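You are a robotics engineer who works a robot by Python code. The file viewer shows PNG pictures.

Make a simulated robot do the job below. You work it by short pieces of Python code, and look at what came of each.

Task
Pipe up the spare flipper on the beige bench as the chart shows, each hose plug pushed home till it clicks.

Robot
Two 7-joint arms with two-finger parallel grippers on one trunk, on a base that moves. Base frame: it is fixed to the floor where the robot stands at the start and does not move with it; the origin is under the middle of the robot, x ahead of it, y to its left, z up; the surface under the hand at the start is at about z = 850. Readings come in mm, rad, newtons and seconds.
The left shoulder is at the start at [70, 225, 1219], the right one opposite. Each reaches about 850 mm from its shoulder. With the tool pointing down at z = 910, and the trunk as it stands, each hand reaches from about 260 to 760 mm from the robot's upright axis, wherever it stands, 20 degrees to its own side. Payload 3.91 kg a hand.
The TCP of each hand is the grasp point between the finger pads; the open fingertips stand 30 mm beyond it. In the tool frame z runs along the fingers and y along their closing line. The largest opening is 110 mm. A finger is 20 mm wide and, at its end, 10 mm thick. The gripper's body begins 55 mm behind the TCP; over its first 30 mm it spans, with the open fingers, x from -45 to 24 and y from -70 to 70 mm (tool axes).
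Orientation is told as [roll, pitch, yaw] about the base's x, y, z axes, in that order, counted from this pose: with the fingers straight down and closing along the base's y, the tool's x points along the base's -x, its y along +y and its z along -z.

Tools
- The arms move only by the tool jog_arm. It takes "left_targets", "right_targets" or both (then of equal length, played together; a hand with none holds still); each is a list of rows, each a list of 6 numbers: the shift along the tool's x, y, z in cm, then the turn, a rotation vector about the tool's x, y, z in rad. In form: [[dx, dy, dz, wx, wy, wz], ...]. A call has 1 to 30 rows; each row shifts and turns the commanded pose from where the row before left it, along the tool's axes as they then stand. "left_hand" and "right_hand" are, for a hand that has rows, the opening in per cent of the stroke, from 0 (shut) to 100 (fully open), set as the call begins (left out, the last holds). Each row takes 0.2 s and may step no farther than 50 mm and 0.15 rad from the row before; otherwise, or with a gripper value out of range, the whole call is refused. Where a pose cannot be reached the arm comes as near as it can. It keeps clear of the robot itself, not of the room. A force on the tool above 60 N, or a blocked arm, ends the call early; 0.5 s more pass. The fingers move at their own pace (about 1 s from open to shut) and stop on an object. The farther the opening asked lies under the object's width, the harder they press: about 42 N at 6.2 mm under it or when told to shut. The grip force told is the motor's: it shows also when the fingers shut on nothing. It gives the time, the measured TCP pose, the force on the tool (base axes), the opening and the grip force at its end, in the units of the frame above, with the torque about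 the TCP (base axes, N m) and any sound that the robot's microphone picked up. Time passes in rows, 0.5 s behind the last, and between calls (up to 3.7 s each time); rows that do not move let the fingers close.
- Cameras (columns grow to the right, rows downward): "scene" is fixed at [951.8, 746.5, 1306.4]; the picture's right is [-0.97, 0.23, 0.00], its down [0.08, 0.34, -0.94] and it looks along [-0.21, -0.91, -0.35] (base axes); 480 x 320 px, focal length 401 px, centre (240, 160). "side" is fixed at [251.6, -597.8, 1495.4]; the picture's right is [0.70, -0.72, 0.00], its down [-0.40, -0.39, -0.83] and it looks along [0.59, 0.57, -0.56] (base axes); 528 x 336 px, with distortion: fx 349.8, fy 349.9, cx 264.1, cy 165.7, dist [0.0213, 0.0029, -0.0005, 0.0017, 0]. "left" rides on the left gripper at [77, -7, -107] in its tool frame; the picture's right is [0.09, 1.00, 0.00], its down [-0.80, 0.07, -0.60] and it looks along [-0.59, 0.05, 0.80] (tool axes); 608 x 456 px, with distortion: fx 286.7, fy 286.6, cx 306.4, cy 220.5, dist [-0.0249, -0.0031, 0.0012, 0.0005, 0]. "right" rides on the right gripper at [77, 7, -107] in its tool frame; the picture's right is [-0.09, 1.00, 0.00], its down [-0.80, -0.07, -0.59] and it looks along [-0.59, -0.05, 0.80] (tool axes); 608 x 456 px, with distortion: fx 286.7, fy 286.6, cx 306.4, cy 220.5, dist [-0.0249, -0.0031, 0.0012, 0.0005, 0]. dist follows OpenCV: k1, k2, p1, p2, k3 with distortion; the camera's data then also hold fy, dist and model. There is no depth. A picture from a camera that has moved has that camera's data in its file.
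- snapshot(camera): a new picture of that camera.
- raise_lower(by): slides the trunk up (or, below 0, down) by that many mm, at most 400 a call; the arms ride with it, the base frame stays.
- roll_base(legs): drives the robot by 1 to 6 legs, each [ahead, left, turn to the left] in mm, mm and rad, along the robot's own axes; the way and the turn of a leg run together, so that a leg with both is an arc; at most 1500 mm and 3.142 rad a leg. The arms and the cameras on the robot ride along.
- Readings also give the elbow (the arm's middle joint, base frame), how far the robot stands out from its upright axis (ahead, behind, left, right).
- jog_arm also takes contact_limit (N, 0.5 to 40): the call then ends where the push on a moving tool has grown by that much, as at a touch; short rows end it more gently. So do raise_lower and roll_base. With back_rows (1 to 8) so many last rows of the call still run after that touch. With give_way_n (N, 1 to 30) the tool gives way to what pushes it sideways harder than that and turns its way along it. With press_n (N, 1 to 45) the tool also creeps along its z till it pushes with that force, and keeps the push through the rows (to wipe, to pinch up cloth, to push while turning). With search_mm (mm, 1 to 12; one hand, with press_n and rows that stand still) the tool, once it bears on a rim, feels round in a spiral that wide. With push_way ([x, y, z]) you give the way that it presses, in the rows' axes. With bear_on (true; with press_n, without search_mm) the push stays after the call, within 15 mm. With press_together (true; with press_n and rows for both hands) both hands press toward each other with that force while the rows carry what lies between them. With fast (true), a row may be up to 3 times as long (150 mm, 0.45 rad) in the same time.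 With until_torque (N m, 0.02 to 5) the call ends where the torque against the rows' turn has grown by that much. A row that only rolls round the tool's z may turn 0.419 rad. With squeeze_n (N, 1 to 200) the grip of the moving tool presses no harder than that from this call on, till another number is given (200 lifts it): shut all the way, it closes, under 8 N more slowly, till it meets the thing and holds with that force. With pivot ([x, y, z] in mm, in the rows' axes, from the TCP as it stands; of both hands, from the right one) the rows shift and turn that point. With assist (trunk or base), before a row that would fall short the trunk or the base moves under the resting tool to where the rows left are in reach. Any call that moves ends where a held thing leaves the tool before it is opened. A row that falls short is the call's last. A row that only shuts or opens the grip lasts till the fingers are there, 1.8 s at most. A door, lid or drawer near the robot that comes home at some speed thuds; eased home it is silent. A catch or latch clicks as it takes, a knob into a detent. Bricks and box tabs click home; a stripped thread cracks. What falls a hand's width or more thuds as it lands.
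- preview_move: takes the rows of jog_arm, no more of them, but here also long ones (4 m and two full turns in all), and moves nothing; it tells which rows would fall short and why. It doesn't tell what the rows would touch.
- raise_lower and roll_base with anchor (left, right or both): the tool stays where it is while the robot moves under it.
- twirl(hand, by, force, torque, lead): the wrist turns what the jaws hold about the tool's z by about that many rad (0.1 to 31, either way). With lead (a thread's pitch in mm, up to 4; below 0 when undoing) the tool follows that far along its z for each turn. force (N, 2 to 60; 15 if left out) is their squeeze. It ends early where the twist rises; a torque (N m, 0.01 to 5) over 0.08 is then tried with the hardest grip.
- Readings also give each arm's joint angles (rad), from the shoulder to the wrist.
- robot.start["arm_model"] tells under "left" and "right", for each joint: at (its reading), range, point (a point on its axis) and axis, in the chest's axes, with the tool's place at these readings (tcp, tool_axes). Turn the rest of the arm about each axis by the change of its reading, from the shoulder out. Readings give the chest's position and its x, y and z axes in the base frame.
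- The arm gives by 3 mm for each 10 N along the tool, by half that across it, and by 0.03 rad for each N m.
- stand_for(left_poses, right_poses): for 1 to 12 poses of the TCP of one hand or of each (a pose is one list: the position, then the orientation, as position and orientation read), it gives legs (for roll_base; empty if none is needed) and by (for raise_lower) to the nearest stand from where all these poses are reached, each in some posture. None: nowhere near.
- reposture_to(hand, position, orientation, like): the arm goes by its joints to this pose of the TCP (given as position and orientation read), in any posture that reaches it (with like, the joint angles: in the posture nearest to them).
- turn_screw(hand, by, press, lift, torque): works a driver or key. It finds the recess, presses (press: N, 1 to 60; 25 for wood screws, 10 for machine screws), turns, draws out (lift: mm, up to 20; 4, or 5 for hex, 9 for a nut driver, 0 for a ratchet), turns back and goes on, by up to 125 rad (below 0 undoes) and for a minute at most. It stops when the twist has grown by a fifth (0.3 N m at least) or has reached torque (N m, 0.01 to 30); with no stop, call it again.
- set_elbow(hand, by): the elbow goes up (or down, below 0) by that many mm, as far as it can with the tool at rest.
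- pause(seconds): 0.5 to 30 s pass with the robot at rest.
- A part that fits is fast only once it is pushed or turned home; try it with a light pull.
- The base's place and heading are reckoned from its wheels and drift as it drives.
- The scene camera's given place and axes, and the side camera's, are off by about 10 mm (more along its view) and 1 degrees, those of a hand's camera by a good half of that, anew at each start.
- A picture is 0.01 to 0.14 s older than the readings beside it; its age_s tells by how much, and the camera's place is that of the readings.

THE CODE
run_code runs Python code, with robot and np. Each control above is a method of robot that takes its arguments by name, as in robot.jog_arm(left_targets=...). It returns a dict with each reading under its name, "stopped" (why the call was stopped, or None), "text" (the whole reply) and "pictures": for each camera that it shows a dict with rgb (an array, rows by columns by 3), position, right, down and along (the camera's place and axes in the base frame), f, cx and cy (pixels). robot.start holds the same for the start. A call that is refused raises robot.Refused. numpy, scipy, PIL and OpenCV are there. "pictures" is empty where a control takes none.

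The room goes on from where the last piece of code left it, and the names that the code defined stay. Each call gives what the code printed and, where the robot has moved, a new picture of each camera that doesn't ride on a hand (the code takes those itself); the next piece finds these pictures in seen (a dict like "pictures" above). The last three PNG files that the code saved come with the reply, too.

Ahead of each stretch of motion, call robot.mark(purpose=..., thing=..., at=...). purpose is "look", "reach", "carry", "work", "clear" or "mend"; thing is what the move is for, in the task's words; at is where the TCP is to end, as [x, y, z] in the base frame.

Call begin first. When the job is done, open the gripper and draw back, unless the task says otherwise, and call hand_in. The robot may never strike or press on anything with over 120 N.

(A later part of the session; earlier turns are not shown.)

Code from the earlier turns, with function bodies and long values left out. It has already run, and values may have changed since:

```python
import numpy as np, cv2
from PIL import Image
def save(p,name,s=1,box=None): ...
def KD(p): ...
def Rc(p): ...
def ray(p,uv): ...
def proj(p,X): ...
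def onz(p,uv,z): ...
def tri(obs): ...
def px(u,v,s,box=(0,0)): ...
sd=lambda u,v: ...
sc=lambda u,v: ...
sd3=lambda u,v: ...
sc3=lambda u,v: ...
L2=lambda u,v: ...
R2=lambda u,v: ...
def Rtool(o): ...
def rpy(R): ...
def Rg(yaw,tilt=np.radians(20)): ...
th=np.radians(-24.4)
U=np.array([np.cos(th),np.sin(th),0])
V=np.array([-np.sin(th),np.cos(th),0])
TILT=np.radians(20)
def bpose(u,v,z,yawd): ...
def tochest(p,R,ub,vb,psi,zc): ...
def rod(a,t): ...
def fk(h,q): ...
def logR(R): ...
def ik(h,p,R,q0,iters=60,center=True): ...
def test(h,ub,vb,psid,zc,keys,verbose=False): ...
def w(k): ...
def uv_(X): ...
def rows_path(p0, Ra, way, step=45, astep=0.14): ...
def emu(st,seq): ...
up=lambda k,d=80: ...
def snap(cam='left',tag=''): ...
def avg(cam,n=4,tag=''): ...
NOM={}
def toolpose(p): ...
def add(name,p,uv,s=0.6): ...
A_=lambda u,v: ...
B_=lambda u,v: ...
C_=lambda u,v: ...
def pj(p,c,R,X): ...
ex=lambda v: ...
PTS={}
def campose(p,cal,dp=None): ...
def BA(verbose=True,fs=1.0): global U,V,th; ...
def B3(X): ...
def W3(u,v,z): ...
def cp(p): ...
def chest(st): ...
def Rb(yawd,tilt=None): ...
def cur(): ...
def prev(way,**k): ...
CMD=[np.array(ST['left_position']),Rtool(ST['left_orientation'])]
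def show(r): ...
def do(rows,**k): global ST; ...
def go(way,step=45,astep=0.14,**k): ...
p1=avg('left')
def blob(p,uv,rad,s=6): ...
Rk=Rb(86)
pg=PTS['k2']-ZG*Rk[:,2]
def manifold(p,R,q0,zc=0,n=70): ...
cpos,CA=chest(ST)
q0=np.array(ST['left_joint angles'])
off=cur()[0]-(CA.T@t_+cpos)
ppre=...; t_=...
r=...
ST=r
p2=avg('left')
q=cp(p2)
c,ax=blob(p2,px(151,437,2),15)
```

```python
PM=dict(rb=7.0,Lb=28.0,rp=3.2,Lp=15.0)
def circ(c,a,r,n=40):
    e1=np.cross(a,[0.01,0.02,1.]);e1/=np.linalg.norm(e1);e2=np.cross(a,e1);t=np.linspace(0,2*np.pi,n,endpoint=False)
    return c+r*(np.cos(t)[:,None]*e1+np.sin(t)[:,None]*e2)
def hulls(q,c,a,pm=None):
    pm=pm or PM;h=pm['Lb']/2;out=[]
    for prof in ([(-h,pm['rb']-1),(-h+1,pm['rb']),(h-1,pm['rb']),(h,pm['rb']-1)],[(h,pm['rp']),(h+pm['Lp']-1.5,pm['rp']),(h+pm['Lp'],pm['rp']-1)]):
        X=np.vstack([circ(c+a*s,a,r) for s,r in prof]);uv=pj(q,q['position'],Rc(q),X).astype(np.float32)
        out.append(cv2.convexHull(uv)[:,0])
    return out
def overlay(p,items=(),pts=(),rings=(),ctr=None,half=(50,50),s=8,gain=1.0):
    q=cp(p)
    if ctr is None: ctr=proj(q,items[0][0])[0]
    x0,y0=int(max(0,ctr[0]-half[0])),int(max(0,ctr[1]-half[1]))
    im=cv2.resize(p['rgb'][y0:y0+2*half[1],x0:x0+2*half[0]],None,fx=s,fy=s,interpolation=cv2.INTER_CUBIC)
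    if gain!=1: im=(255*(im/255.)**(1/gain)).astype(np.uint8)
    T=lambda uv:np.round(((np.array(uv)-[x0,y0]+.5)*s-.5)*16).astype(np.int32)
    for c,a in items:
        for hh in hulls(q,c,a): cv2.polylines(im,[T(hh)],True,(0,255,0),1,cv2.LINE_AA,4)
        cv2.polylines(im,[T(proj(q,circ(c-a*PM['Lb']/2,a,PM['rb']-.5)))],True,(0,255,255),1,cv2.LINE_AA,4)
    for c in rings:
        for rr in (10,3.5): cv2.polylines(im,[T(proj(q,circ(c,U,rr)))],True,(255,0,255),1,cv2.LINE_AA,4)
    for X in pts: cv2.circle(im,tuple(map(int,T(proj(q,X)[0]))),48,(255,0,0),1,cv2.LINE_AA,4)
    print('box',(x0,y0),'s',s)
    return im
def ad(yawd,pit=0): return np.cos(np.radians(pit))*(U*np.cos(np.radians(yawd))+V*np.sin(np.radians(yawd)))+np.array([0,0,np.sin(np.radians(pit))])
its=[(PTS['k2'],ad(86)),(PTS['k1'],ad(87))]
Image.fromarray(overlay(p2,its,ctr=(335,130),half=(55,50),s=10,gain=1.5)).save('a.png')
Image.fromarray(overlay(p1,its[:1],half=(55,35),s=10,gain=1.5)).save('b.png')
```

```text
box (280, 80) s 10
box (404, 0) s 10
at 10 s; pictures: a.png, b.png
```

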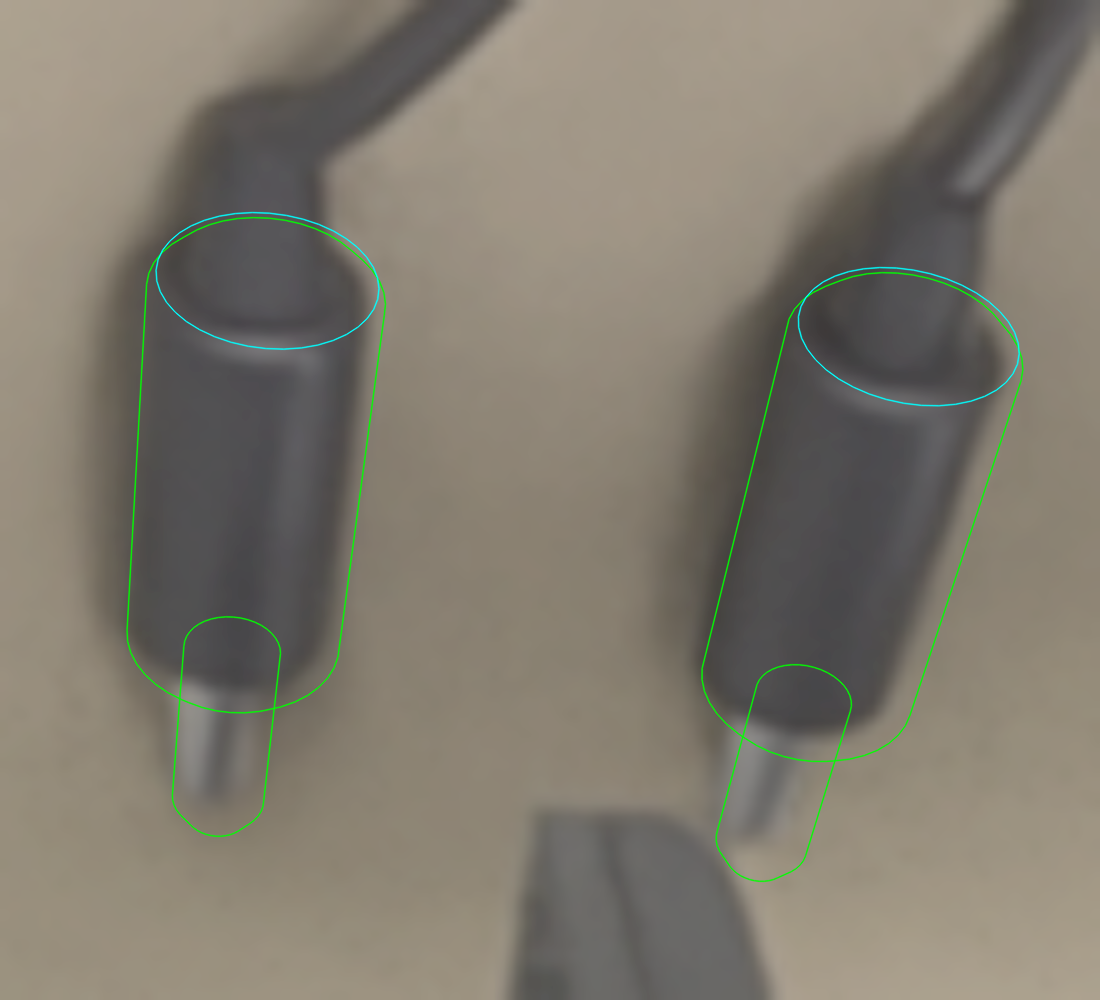

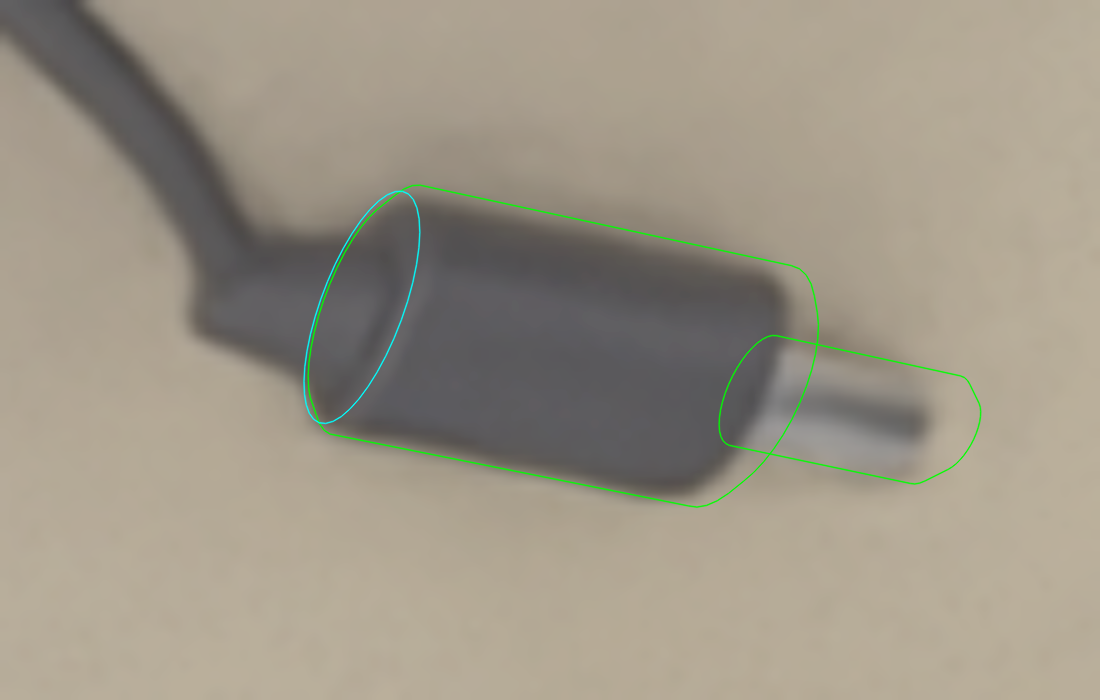

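```python
PM.update(rb=6.5,Lb=26.0,rp=3.0,Lp=14.0)
ZG=27.2;BACKOFF=2.5
def grasp_pose(c,yawd):
    R=Rb(yawd);return c-BACKOFF*ad(yawd)-ZG*R[:,2],R
def port_pose(k,gap,dz=0):
    # gap: pin tip to face
    c=PTS[k]-U*(gap+PM['Lp']+PM['Lb']/2)+[0,0,dz];return grasp_pose(c,0)
ck2=W3(721.6,504.9,857.0);pg,Rk=grasp_pose(ck2,86)
ck1=W3(684.3,506.3,857.0);pg1,Rk1=grasp_pose(ck1,87)
upz=lambda pr_,d:(pr_[0]+[0,0,d],pr_[1])
way=[(pg,Rk),upz((pg,Rk),35),port_pose('P',12),port_pose('P',-14),upz(port_pose('P',0),50),upz((pg1,Rk1),40),(pg1,Rk1),upz((pg1,Rk1),35),port_pose('OUT',12),port_pose('OUT',-14)]
print(prev(way,step=1000,astep=3))
robot.mark(purpose='reach',thing='black hose plug',at=list(map(float,pg)))
r=go([upz((pg,Rk),16),upz((pg,Rk),5),(pg,Rk)],step=16)
p3=avg('left')
Image.fromarray(overlay(p3,[(ck2,ad(86))],half=(75,60),s=8,gain=1.5)).save('a.png')
```

```text
(10, 'every row is in reach')
t 11.4 stopped: None | tcp [720.9 493.8 881.4] rpy [  0.1 -19.8  85.7] F [-0.2  0.2  0. ] T [ 0.    0.02 -0.02] w 31.9 gf 0.1
  q [0.351, 0.417, 0.229, 1.452, -0.122, -1.787, 1.34] elbow [370. 367. 969.] chest z 1219.2
  >> left joints allow a turn about the tool's z of: [1.047, -2.793]
box (225, 120) s 8
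at 11 s; pictures: scene, side, a.png
```

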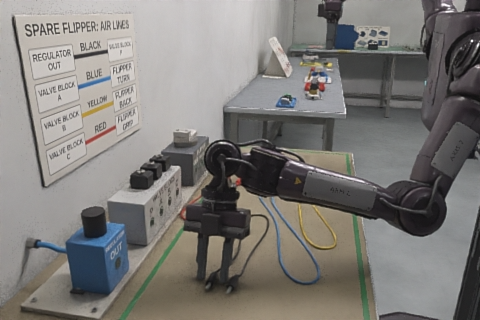

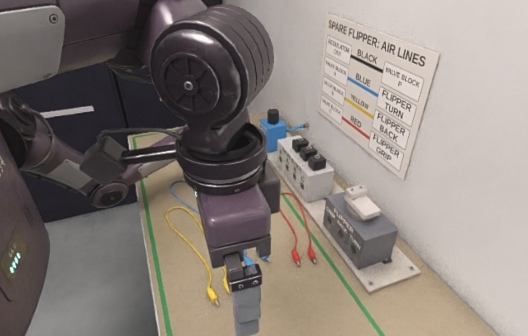

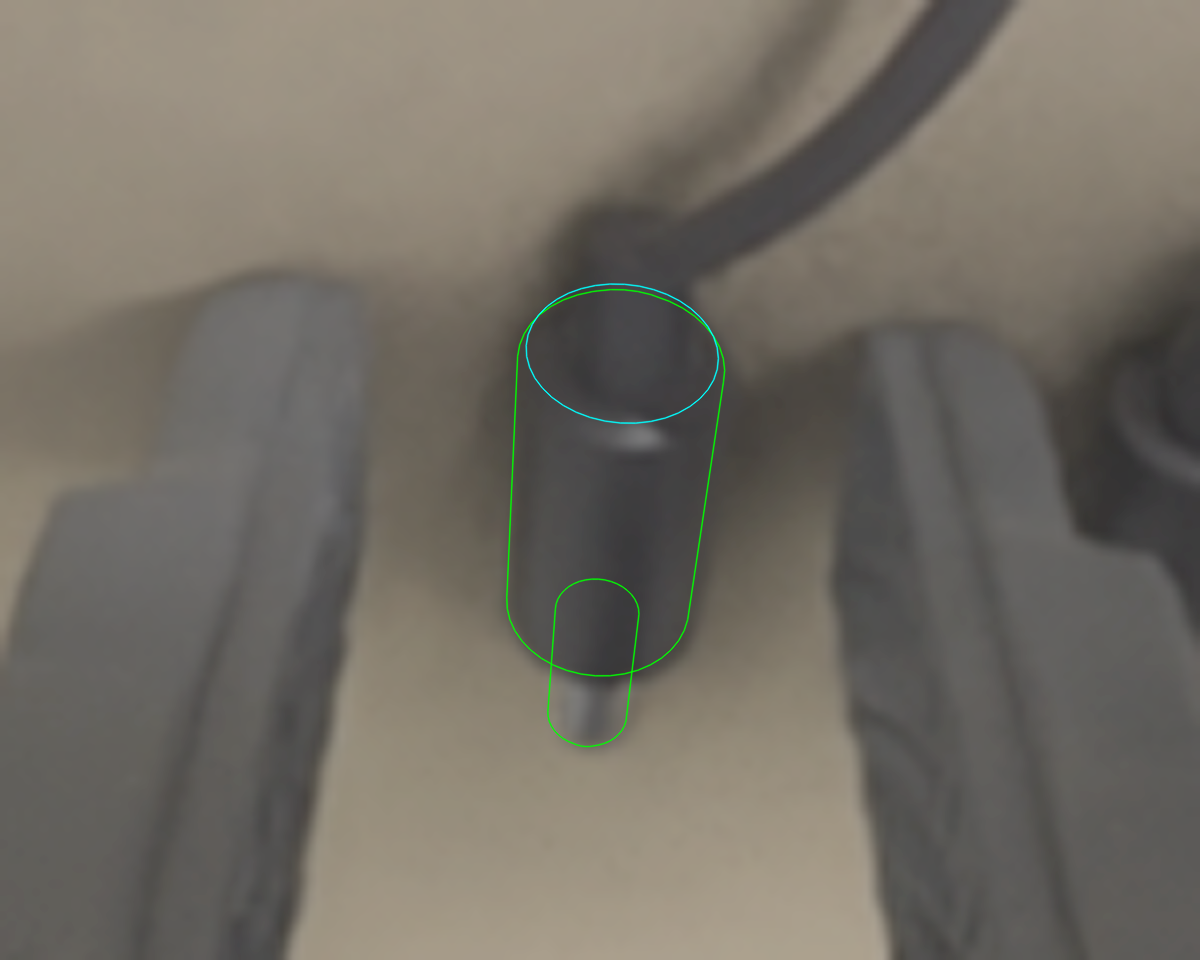

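```python
Z=[0,0,0,0,0,0]
r=do([Z],left_hand=0)
p4=avg('left')
Image.fromarray(overlay(p4,[(ck2,ad(86))],half=(75,60),s=8,gain=1.5)).save('a.png')
print(B3(CMD[0]),B3(toolpose(p4)[0]),B3(toolpose(p3)[0]))
```

```text
t 12.3 stopped: None | tcp [721.2 494.1 881.4] rpy [  0.2 -19.7  85.6] F [ 0.3 -0.1  0. ] T [ 0.   -0.01  0.  ] w 12.6 gf 41.9
  q [0.353, 0.419, 0.229, 1.45, -0.122, -1.787, 1.339] elbow [370. 367. 969.] chest z 1219.2
  >> left joints allow a turn about the tool's z of: [1.047, -2.793]
box (226, 120) s 8
[720.777 493.126 882.56 ] [721.232 493.813 882.087] [720.995 493.46  882.152]
at 12 s; pictures: scene, side, a.png
```

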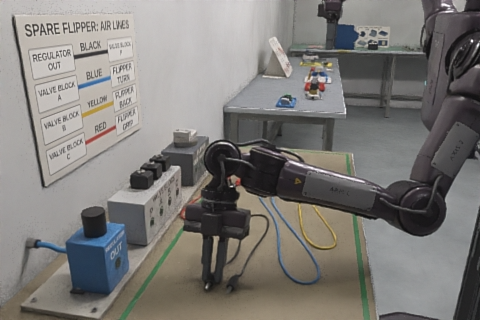

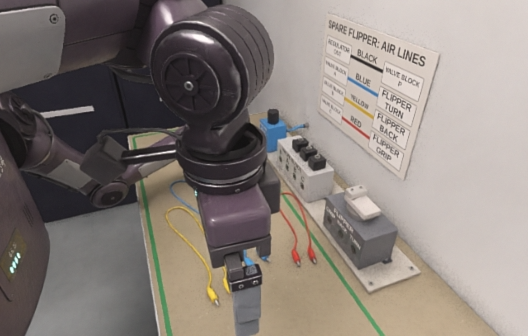

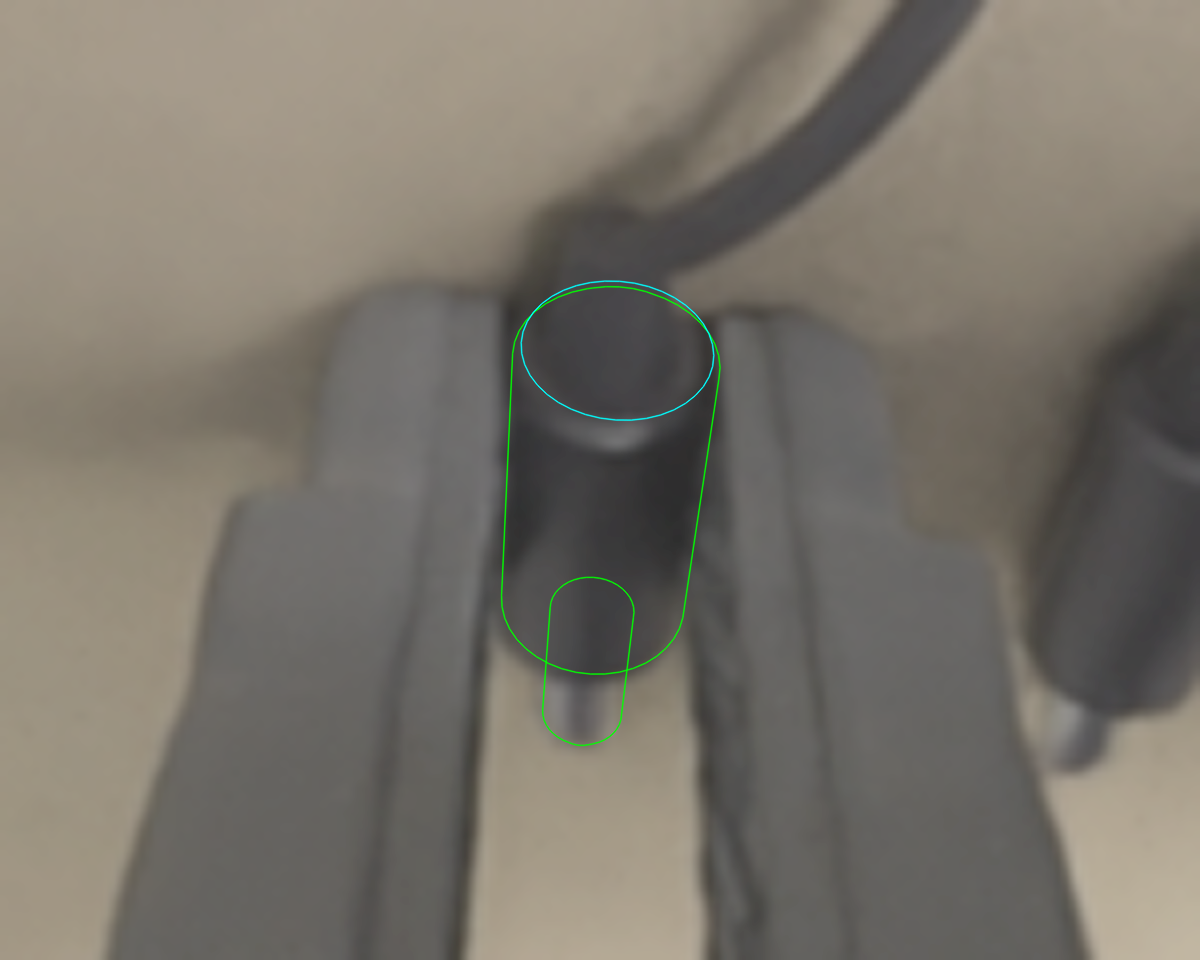

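```python
def held(p):
    t,R=toolpose(p)
    if 'dp' in p: t=t+p['dp'][:3];R=ex(p['dp'][3:]/300)@R
    a=R@np.array([-np.cos(TILT),0,np.sin(TILT)]);return t+ZG*R[:,2]+BACKOFF*a,a
tgt=port_pose('P',12)
robot.mark(purpose='carry',thing='black hose plug to valve block P',at=list(map(float,tgt[0])))
r=go([upz((pg,Rk),30),tgt],step=30)
p5=avg('left');save(p5,'l.png',2)
Image.fromarray(overlay(p5,[held(p5)],rings=[PTS['P']],ctr=(300,200),half=(50,50),s=10,gain=1.5)).save('a.png')
print(B3(CMD[0]),B3(toolpose(p5)[0]))
```

```text
t 15.9 stopped: None | tcp [823.6 405.1 923.5] rpy [  0.1 -19.8   0.1] F [ 0.5  0.2 -0.8] T [ 0.01  0.   -0.01] w 12.6 gf 42.5
  q [0.661, 0.175, 0.524, 1.269, -0.74, -1.625, 0.264] elbow [449. 293. 997.] chest z 1219.8
  >> left joints allow a turn about the tool's z of: [4.014, -4.712]
box (250, 150) s 10
[825.267 405.977 924.741] [824.287 405.758 923.939]
at 16 s; pictures: scene, side, l.png, a.png
```

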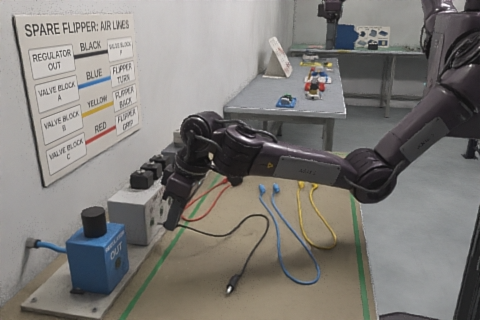

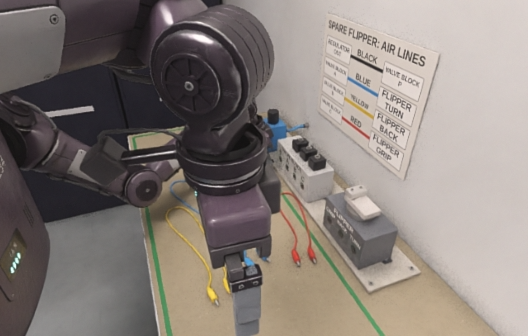

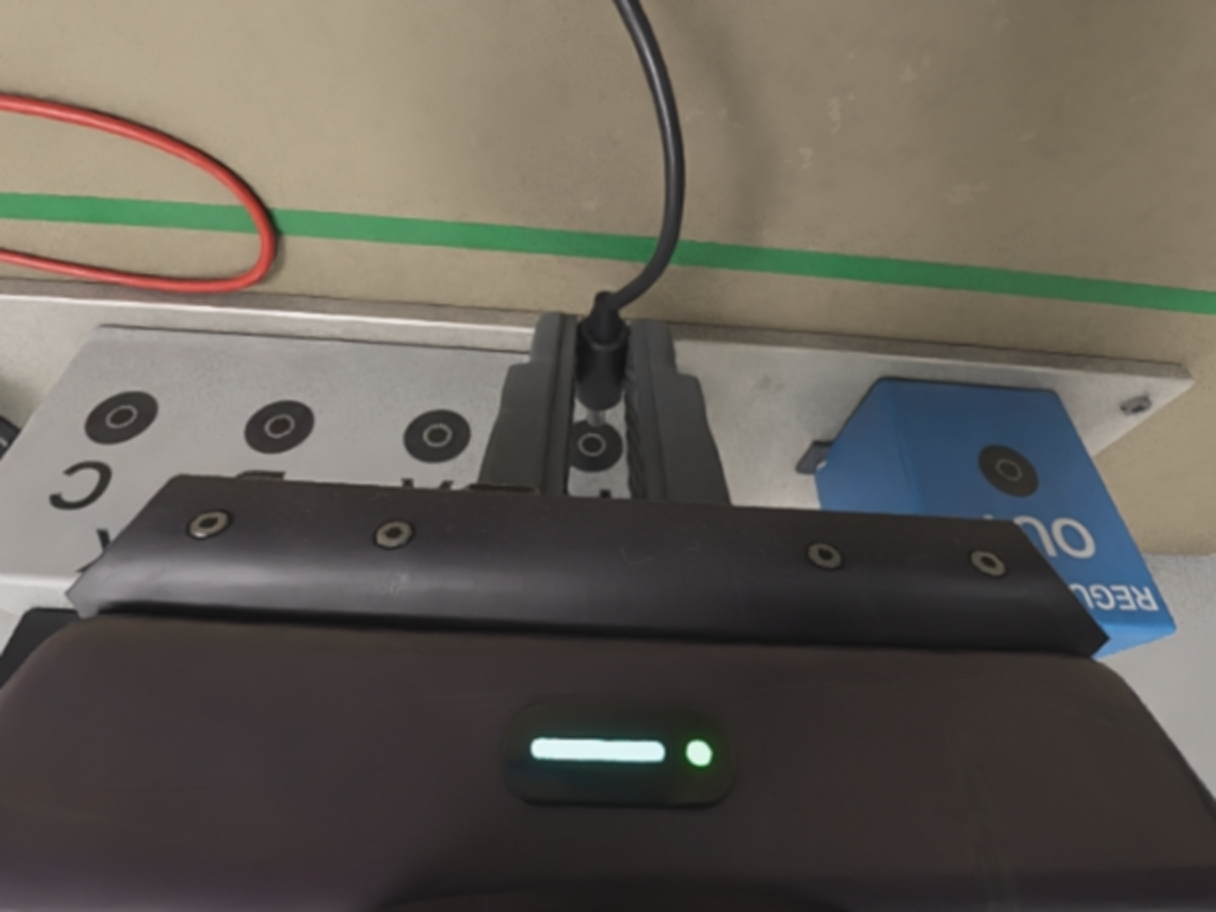

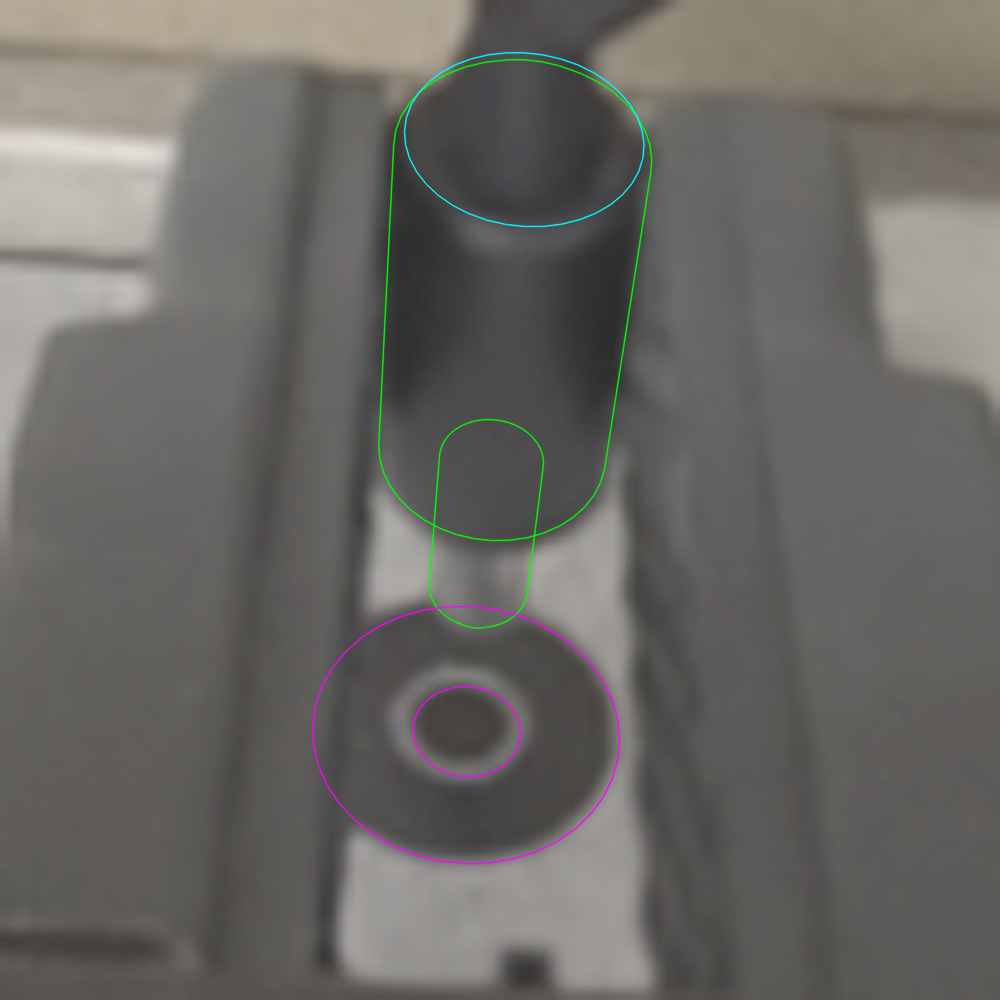

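```python
def addports(p,keys,s=0.3):
    q=cp(p)
    for k in keys:
        uv=proj(q,PTS[k])[0];rad=10*286.7/((PTS[k]-q['position'])@q['along'])
        c,ax=blob(p,uv,rad)
        # perspective offset of the ellipse centre
        e=cv2.fitEllipse(proj(q,circ(PTS[k],U,10)).astype(np.float32));c=c-(np.array(e[0])-uv)
        print(k,(c-uv).round(2),ax.round(1),np.round(e[1],1));add(k,p,c,s)
addports(p5,['A','B','C','OUT'])
add('P',p5,px(461,724,10,(250,150)),0.3);add('screwFL',p5,px(1136,405,2),0.6)
BA()
c,a=held(p5);tip=c+a*27
print('\n',B3(PTS['P']-tip),B3(a))
Image.fromarray(overlay(p5,[held(p5)],rings=[PTS['P']],ctr=(300,200),half=(50,50),s=10,gain=1.5)).save('a.png')
```

```text
A [-0.09 -0.48] [26.1 33.8] [25.4 32.4]
B [-0.27 -0.61] [24.7 36. ] [24.2 34.8]
C [ 0.03 -0.65] [23.  38.6] [22.6 37.3]
OUT [-1.66 -0.48] [21.  33.8] [20.  32.3]
  fing [10, -55, 30] [ 0.3 -0.4]
  fing [-10, -55, 30] [0.8 0.2]
  fing [10, 55, 30] [-0.2 -0.3]
  fing [-10, 55, 30] [-1.2  1.5]
  fing [10, -15.95, 30] [1.6 0.4]
  fing [10, 15.95, 30] [-1.  -0.9]
  fing [-10, 15.95, 30] [-0.9  0.7]
cost 38.01421617730387 393 th -25.424600672424884
left [-5.01  1.92 -1.42 -4.2  -0.25  0.41]
right [ 2.78  0.92  3.22  0.38 -1.47  2.86]
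scene [13.02 -6.11  2.71  1.68  2.39 -2.25]
side [ 1.99  0.14 -0.4   0.48 -1.74 -6.77]
odo [ 2.19 -1.59 -2.79]
dp left0 [ 0.1  0.   0.1 -0.1 -0.1 -0. ]
dp right0 [-0.  -0.1 -0.1 -0.   0.1 -0. ]
dp 2 [ 0.1  0.1  0.3  0.1 -0.1 -0.1]
dp 1 [ 0.1 -0.   0.1 -0.  -0.1 -0.1]
dp 3 [-0.2  0.2 -1.1  0.2  0.1 -0. ]
dp 4 [-0.1 -0.7 -0.  -0.1 -0.1 -0. ]
dp 7 [-0.1  0.4  0.4  0.  -0.   0.2]
A [875.9 356.7 898.8]; B [876.  306.9 898.7]; BACK [875.9  56.3 898.7]; C [876.  257.1 898.7]; GRIP [875.9 108.7 898.6]; OUT [875.9 551.4 898.7]; P [875.9 406.7 898.8]; TURN [875.9   4.7 898.8]; b1 [657.6  88.3 857.4]; b1t [667.1  61.6 855.1]; b2 [694.1 100.2 856.7]; b2t [703.5  73.8 855. ]; flTopFL [876.  134.8 953.6]; k1 [683.1 508.1 858.9]; k1t [684.2 537.3 855.8]; k2 [720.8 506.5 857.3]; k2t [723.4 534.  856.3]; platecorner [866.6 -78.8 856. ]; r1 [764.1  66.6 857.2]; r1t [760.9  38.8 854.6]; r2 [803.1  59.7 855.6]; r2t [799.5  31.9 855.9]; regTopFL [876.2 587.1 953. ]; regTopFR [875.7 514.6 952.6]; screwFL [881.3 627.2 859.9]; screwFR [880.6 -62.8 860.4]; tapeBR [ 835.5 -251.9  848.7]; tapeFR [ 457.3 -251.3  854.5]; vTopFR [876.4 226.8 952.7]; y1 [554.1  37.8 858.6]; y1t [559.7   8.5 858.4]; y2 [592.5  44.8 857. ]; y2t [598.1  16.9 855.2]; 
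 [13.516 -0.226  0.258] [ 1.     0.002 -0.005]
box (250, 150) s 10
at 16 s; pictures: a.png
```

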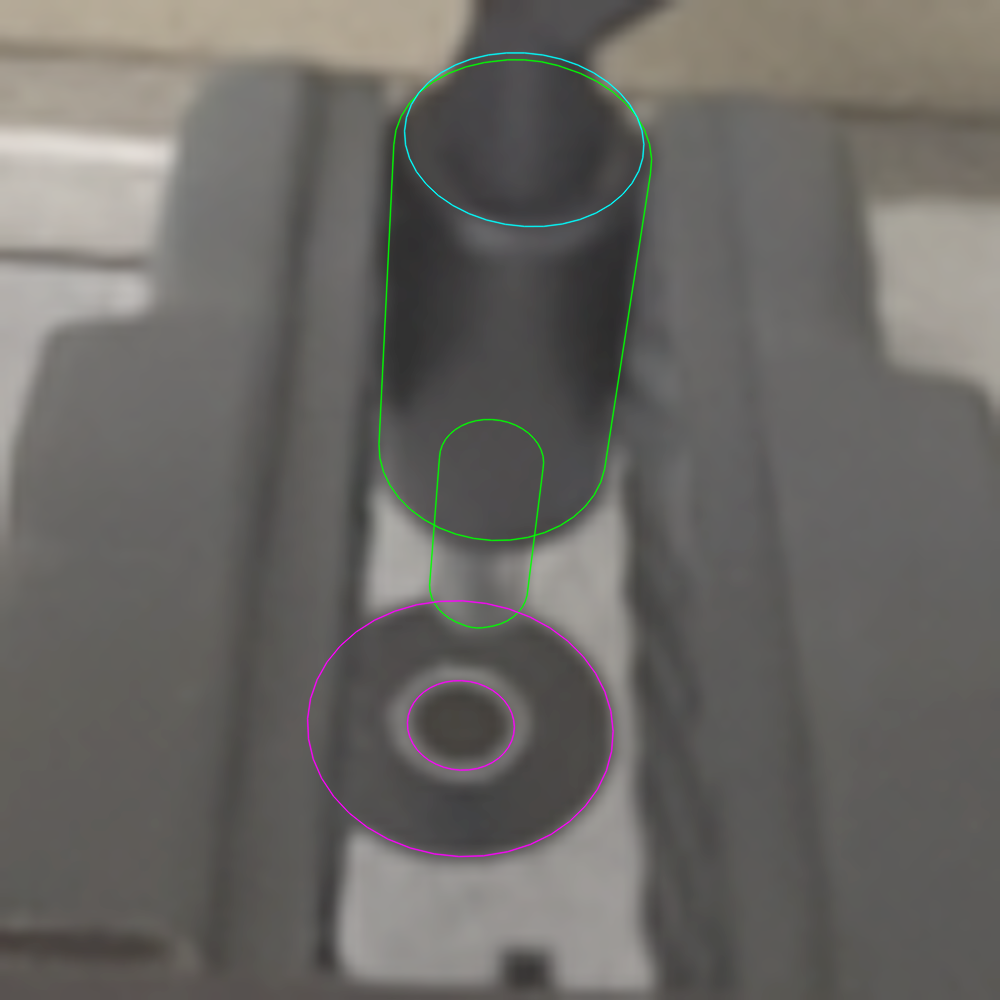

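```python
def rel(dlist,**k):
    # dlist: bench-frame shifts in mm, one per row
    rows=[[float(x) for x in np.r_[CMD[1].T@W3(*d)/10,0,0,0]] for d in dlist];return do(rows,**k)
def depth(k):
    t,R=cur();a=R@np.array([-np.cos(TILT),0,np.sin(TILT)]);return B3(t+ZG*R[:,2]+(BACKOFF+27)*a-PTS[k]).round(1)
robot.mark(purpose='work',thing='black hose plug into valve block P',at=list(map(float,port_pose('P',-14)[0])))
print(depth('P'))
r=rel([(5,-0.1,0.15),(5,-0.1,0.1)]+[(2,0,0)]*9,contact_limit=8)
print(depth('P'))
p6=avg('left')
Image.fromarray(overlay(p6,[held(p6)],rings=[PTS['P']],ctr=(300,200),half=(50,50),s=10,gain=1.5)).save('a.png')
```

```text
[-13.9  -0.7  -1. ]
t 17.6 stopped: stopped in row 6 (left hand): the force on the tool changed by as much as was asked; the commanded pose now lies on the row's line, as far along as the tool got | tcp [835.4 409.  924.2] rpy [  0.2 -19.4   0. ] F [-2.6  0.3 -0.3] T [-0.    0.05  0.  ] w 12.6 gf 41.9
  q [0.695, 0.206, 0.483, 1.199, -0.714, -1.597, 0.265] elbow [ 452.  301. 1006.] chest z 1219.8
  >> left joints allow a turn about the tool's z of: [4.363, -5.934]
  >> stopped in row 6 (left hand): the force on the tool changed by as much as was asked; the commanded pose now lies on the row's line, as far along as the tool got
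[-2.   2.5 -0.6]
box (250, 150) s 10
at 18 s; pictures: scene, side, a.png
```

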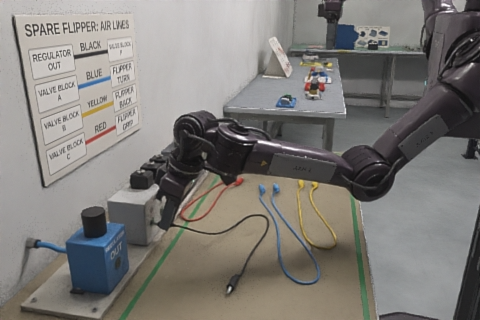

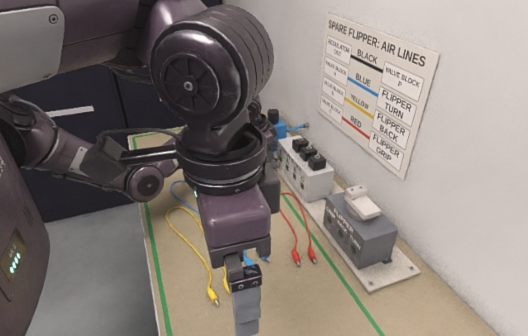

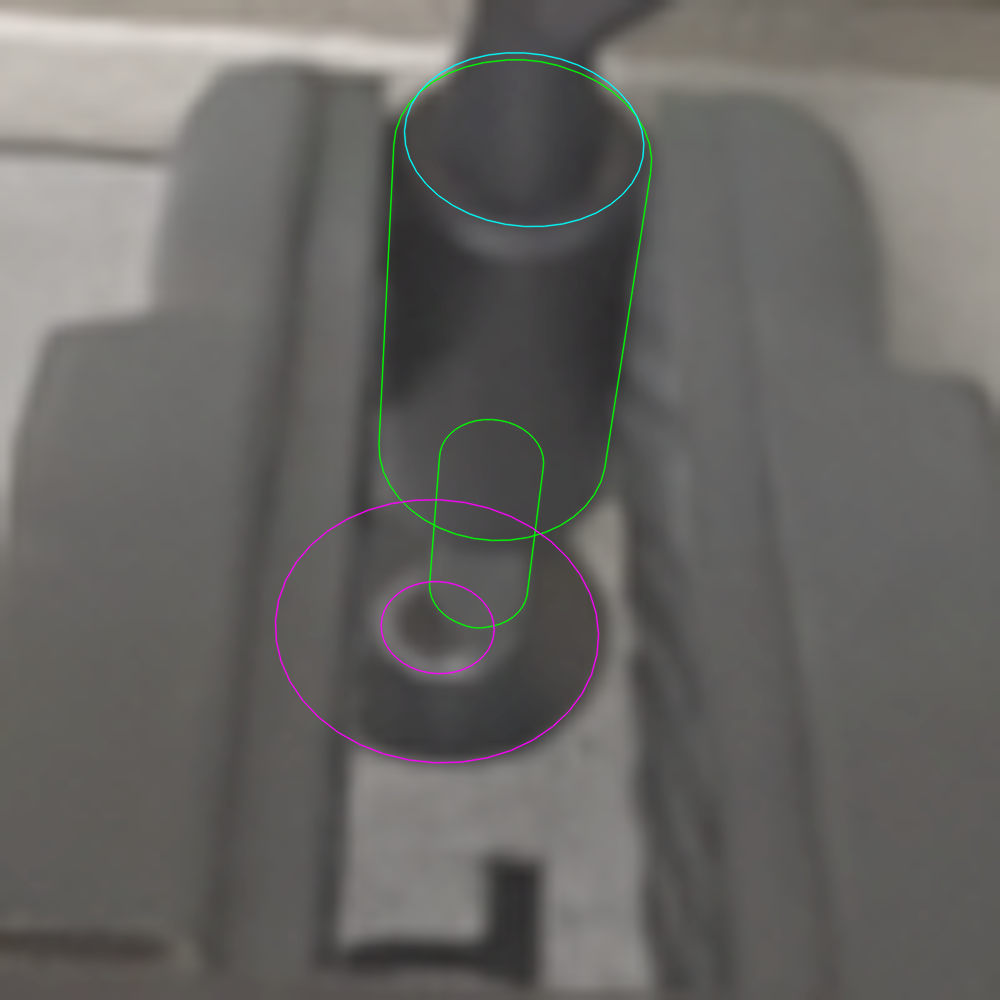

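```python
addports(p6,['A','B','C','OUT'])
add('P',p6,px(443,628,10,(250,150)),0.5)
BA(False)
for p in (p3,p4,p5,p6):
    t,Rm=NOM['left'];R2_=Rc(p)@Rm.T
    print('read',B3(p['tcp']).round(1),'cam',B3(p['position']-R2_@t).round(1),'rot diff',np.degrees(B3(logR(R2_@p['R'].T))).round(2),'dp',p.get('dp'))
c,a=held(p6);tip=c+a*27
print(B3(PTS['P']-tip),B3(a),B3(PTS['P']))
for p in (p5,p6):
    c,a=held(p);print(B3(PTS['P']-c-a*27),B3(a))
save(p6,'l.png',2)
```

```text
A [ 1.23 -0.23] [26.7 35.7] [26.  34.2]
B [ 1.43 -0.2 ] [25.2 38.2] [24.6 37. ]
C [ 1.73 -0.19] [23.4 41. ] [22.8 39.6]
OUT [ 0.09 -0.27] [21.2 35.4] [20.2 33.9]
read [720.5 494.4 881.4] cam [720.6 493.8 883. ] rot diff [ 0.05 -0.02  0.03] dp None
read [720.8 494.7 881.4] cam [720.8 494.2 882.9] rot diff [ 0.13 -0.09  0.1 ] dp None
read [823.3 405.8 923.5] cam [824.6 407.  924.3] rot diff [ 0.03  0.08 -0.05] dp [ 0.125  0.474  0.181  0.027 -0.023  0.191]
read [835.4 408.9 924.2] cam [835.7 408.6 923.8] rot diff [-0.09 -0.06  0.09] dp [-0.355 -0.162  0.284 -0.048  0.013 -0.058]
[ 2.391 -1.838  0.288] [ 1.     0.003 -0.011] [876.213 406.782 898.588]
[13.666 -0.252  0.211] [ 1.     0.002 -0.005]
[ 2.391 -1.838  0.288] [ 1.     0.003 -0.011]
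at 18 s; pictures: l.png
```

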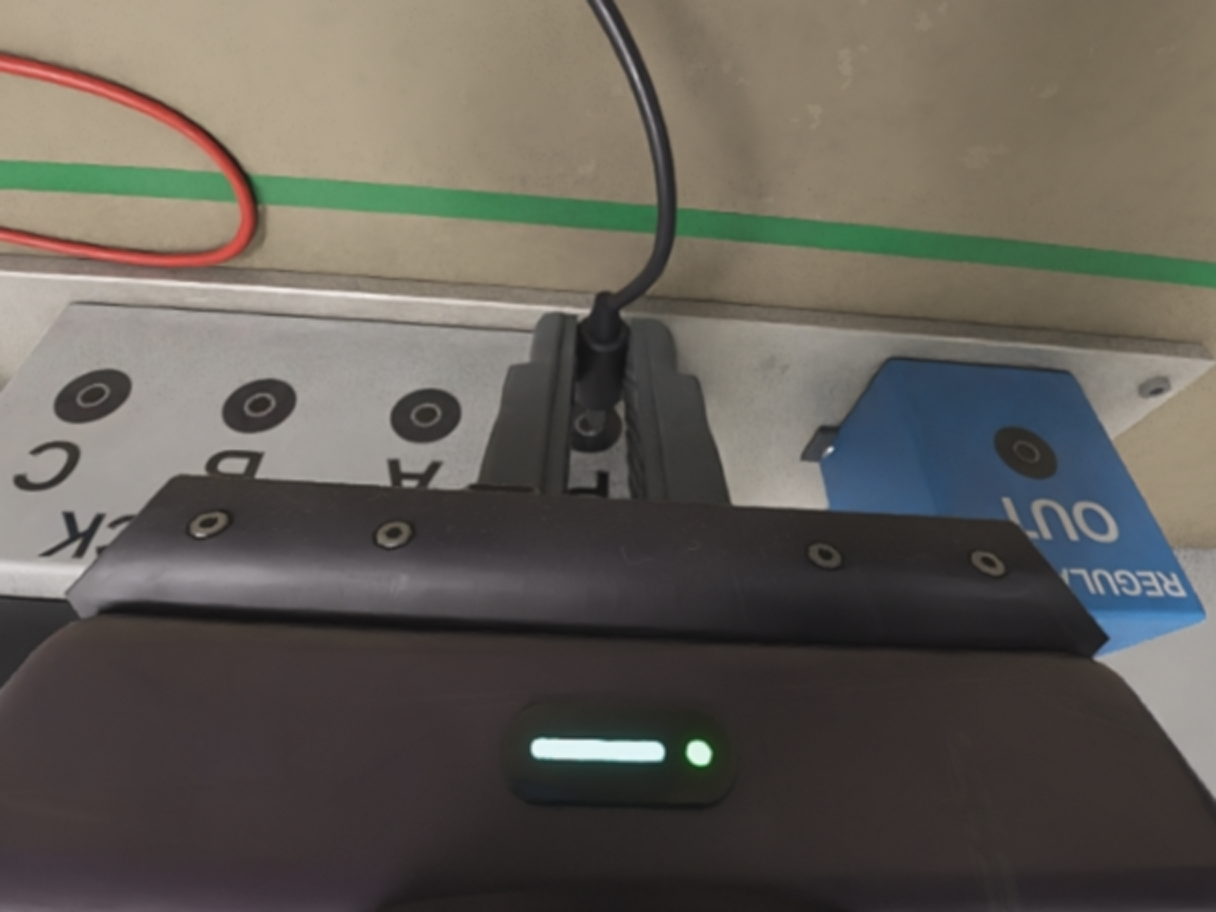

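```python
c0=B3(tgt[0]);CMD[0]=W3(835.5,c0[1]-0.2,c0[2]+0.25);CMD[1]=tgt[1].copy()
r=rel([(-0.7,-1.7,1.1)]);print(depth('P'))
PW=[float(-np.cos(TILT)),0.0,float(np.sin(TILT))]
r=do([Z]*3,press_n=20,search_mm=4,push_way=PW);print(depth('P'))
p7=avg('left')
Image.fromarray(overlay(p7,[held(p7)],rings=[PTS['P']],ctr=(300,200),half=(50,50),s=10,gain=1.5)).save('a.png')
```

```text
t 18.2 stopped: None | tcp [835.7 405.1 926. ] rpy [ -0.2 -19.8   0.2] F [0.  0.1 0.8] T [ 0.02 -0.   -0.01] w 12.6 gf 41.9
  q [0.691, 0.197, 0.492, 1.211, -0.716, -1.595, 0.267] elbow [ 453.  300. 1006.] chest z 1219.8
  >> left joints allow a turn about the tool's z of: [4.363, -5.934]
[-1.8 -1.7  1.7]
t 22.4 stopped: stopped in row 3 (left hand): it sank and bears again, or is held from two sides; the commanded pose is now the measured one | tcp [851.  405.9 926.7] rpy [ -0.2 -16.3   0.1] F [-5.9  0.4  1.3] T [ 0.03  0.   -0.03] w 12.6 gf 41.8
  q [0.782, 0.244, 0.429, 1.056, -0.668, -1.604, 0.255] elbow [ 472.  312. 1027.] chest z 1218.4
  >> left joints allow a turn about the tool's z of: [4.363, -5.76]
  >> the left tool went since the first touch: [10.3, -4.6, 1.9]
  >> heard: snap
  >> stopped in row 3 (left hand): it sank and bears again, or is held from two sides; the commanded pose is now the measured one
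[11.8 -1.   0.1]
box (250, 150) s 10
at 22 s; pictures: scene, side, a.png
```

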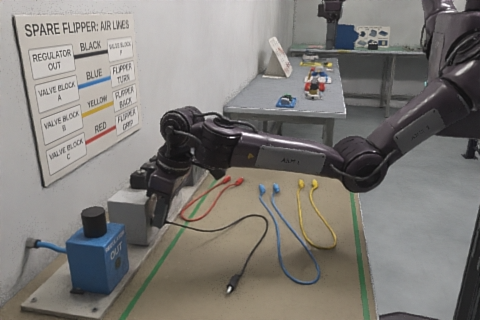

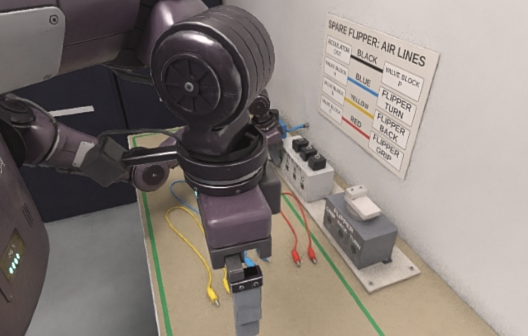

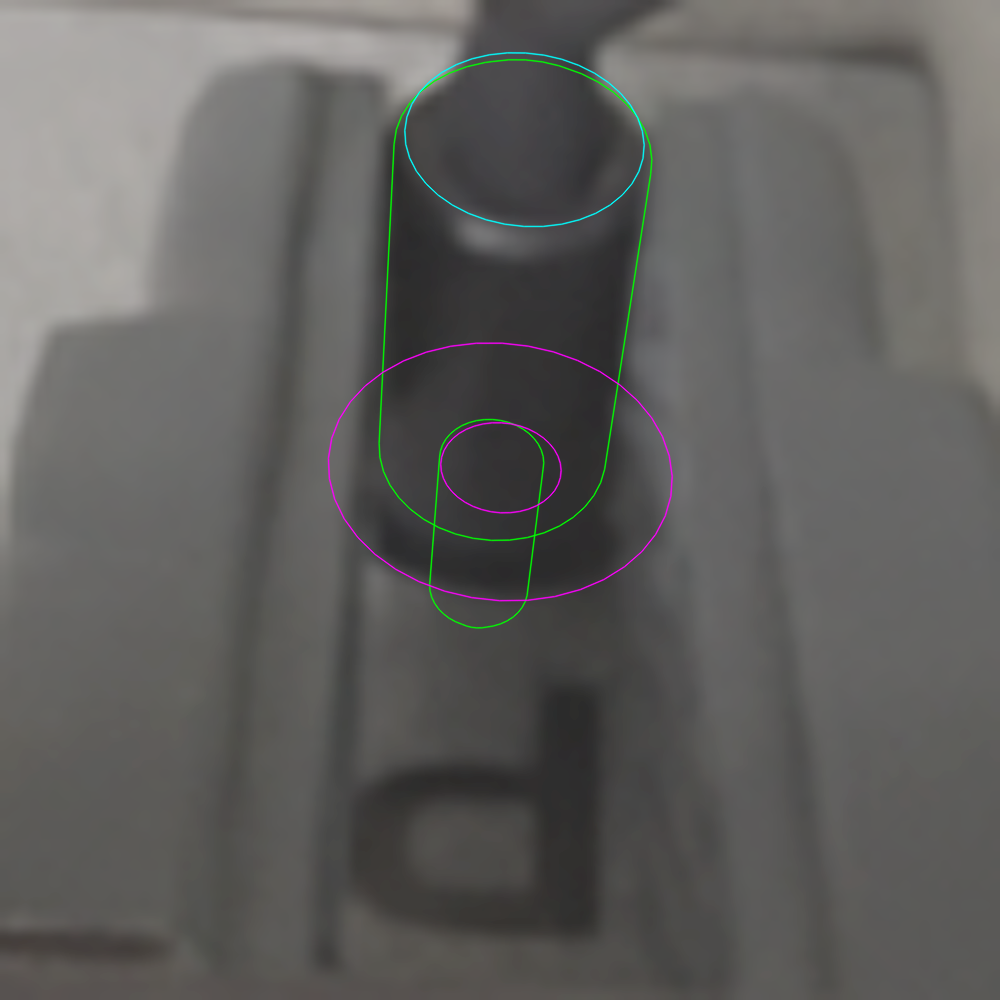

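```python
robot.mark(purpose='work',thing='black hose plug in P, light pull',at=list(map(float,CMD[0]-2*U)))
r=rel([(-0.7,0,0)]*4+[(0,0,0)]*2,contact_limit=12);print(depth('P'))
```

```text
t 23.7 stopped: None | tcp [850.5 405.9 926.3] rpy [ -0.3 -17.    0.1] F [ 3.3 -0.1  3. ] T [-0.01 -0.23  0.02] w 12.6 gf 41.7
  q [0.77, 0.237, 0.438, 1.08, -0.674, -1.6, 0.257] elbow [ 472.  311. 1025.] chest z 1219.5
  >> left joints allow a turn about the tool's z of: [4.363, -5.934]
[11.7 -1.   0.1]
at 24 s; pictures: scene, side
```

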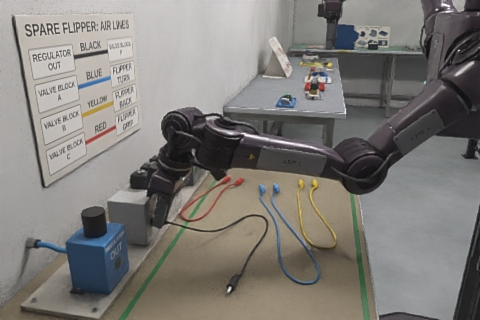

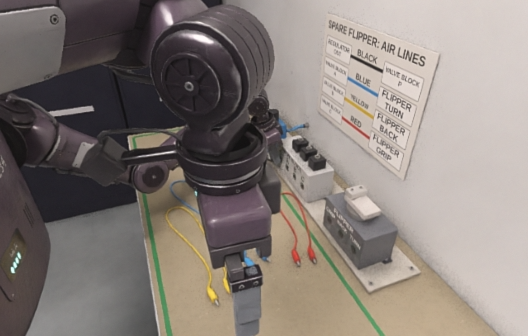

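```python
def release_to(target,thing_from,thing_to,lift=38,step=35):
    p0,Ra=CMD[0].copy(),CMD[1].copy()
    w1=(p0+W3(-14,0,lift),Ra)
    robot.mark(purpose='clear',thing=thing_from,at=list(map(float,w1[0])))
    do([Z]+rows_path(p0,Ra,[w1],25),left_hand=29)
    p=avg('left',2)
    robot.mark(purpose='reach',thing=thing_to,at=list(map(float,target[-1][0])))
    print(prev(target))
    go(target,step=step)
    return p
ck1=W3(684.0,507.0,857.0);pg1,Rk1=grasp_pose(ck1,87)
pa=release_to([upz((pg1,Rk1),42)],'black hose plug in P','second black hose plug')
p8=avg('left');save(p8,'l.png',2);save(pa,'b.png',2)
from scipy.ndimage import map_coordinates
from scipy.optimize import minimize
def edge_score(q,lab,c,a):
    hb,hp=hulls(q,c,a)
    sc=0
    for hh,wt in ((hb,1.0),):
        pts=[];nr=[]
        ce=hh.mean(0)
        for i in range(len(hh)):
            A0,B0=hh[i],hh[(i+1)%len(hh)];L=np.linalg.norm(B0-A0)
            if L<1e-6: continue
            n=np.array([(B0-A0)[1],-(B0-A0)[0]])/L
            if n@(A0-ce)<0:n=-n
            m=max(1,int(L))
            for t in (np.arange(m)+.5)/m: pts.append(np.r_[A0+(B0-A0)*t,n,L/m])
        pts=np.array(pts);Pp,N,W=pts[:,:2],pts[:,2:4],pts[:,4]
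        f=lambda X:map_coordinates(lab,[X[:,1],X[:,0]],order=1,mode='nearest')
        sc+=wt*((f(Pp-1.2*N)-f(Pp+1.2*N))*W).sum()/W.sum()
    return sc
def colmap(p,col):
    im=cv2.GaussianBlur(p['rgb'].astype(np.float32),(0,0),0.6);R,G,B=im[...,0],im[...,1],im[...,2];s=R+G+B+30
    return {'k':(B-R)/s*2-np.log(s)*0.15,'r':(R-G)/s,'b':(B-R)/s,'y':(G+R-2*B)/s}[col]
def fitplug(p,col,c0,yaw0,rng_=4,ry=10):
    q=cp(p);lab=colmap(p,col);b=B3(c0)
    f=lambda x:-edge_score(q,lab,W3(b[0]+x[0],b[1]+x[1],b[2]),ad(yaw0+x[2]*3))
    cand=sorted([(f([i,j,k]),i,j,k) for i in np.arange(-rng_,rng_+.1,2) for j in np.arange(-rng_,rng_+.1,2) for k in np.arange(-ry/3,ry/3+.1,ry/3)])[:3]
    s=min([minimize(f,c[1:],method='Nelder-Mead',options=dict(xatol=.05,fatol=1e-4,initial_simplex=np.array(c[1:])+np.vstack([np.zeros(3),np.eye(3)]))) for c in cand],key=lambda s:s.fun)
    c=W3(b[0]+s.x[0],b[1]+s.x[1],b[2]);y=yaw0+s.x[2]*3;print('fit',B3(c).round(1),round(y,1),round(s.fun,3));return c,y
c1,y1=fitplug(p8,'k',ck1,87)
Image.fromarray(overlay(p8,[(c1,ad(y1))],half=(50,50),s=8,gain=1.5)).save('a.png')
```

```text
t 27.2 stopped: None | tcp [834.1 406.6 962.8] rpy [ -0.2 -16.2   0.1] F [-0.7  0.5 -0.1] T [0.   0.   0.02] w 31.5 gf 0.1
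  q [0.733, 0.211, 0.26, 1.255, 0.314, -1.744, -0.557] elbow [ 466.  301. 1012.] chest z 1217.9
  >> left joints allow a turn about the tool's z of: [3.84, 0.0]
(11, "left hand would fall short: row 3, 4, 5, 6, 7, 8, 9, 10, 11 (row 3: the arm would meet the robot's body; short by 16.0 mm and 0.14 rad; another posture of the arm reaches the last pose; with assist the robot looks for a place from which the rows are in reach)")
t 29.0 stopped: None | tcp [809.1 424.5 956.9] rpy [  0.2 -17.1  15.7] F [ 0.  -0.3  0.3] T [0.01 0.   0.01] w 31.5 gf 0.0
  q [0.702, 0.323, 0.021, 1.262, 1.0, -1.787, -0.801] elbow [ 454.  326. 1012.] chest z 1217.9
  >> left hand out of reach, approached as far as the arm can: row 3 (row 3: the arm would meet the robot's body; short by 16.0 mm and 0.14 rad)
  >> left joints allow a turn about the tool's z of: [4.014, 0.0]
fit [692.3 509.8 857. ] 51.7 -0.002
box (512, 0) s 8
at 29 s; pictures: scene, side, l.png, b.png, a.png
```

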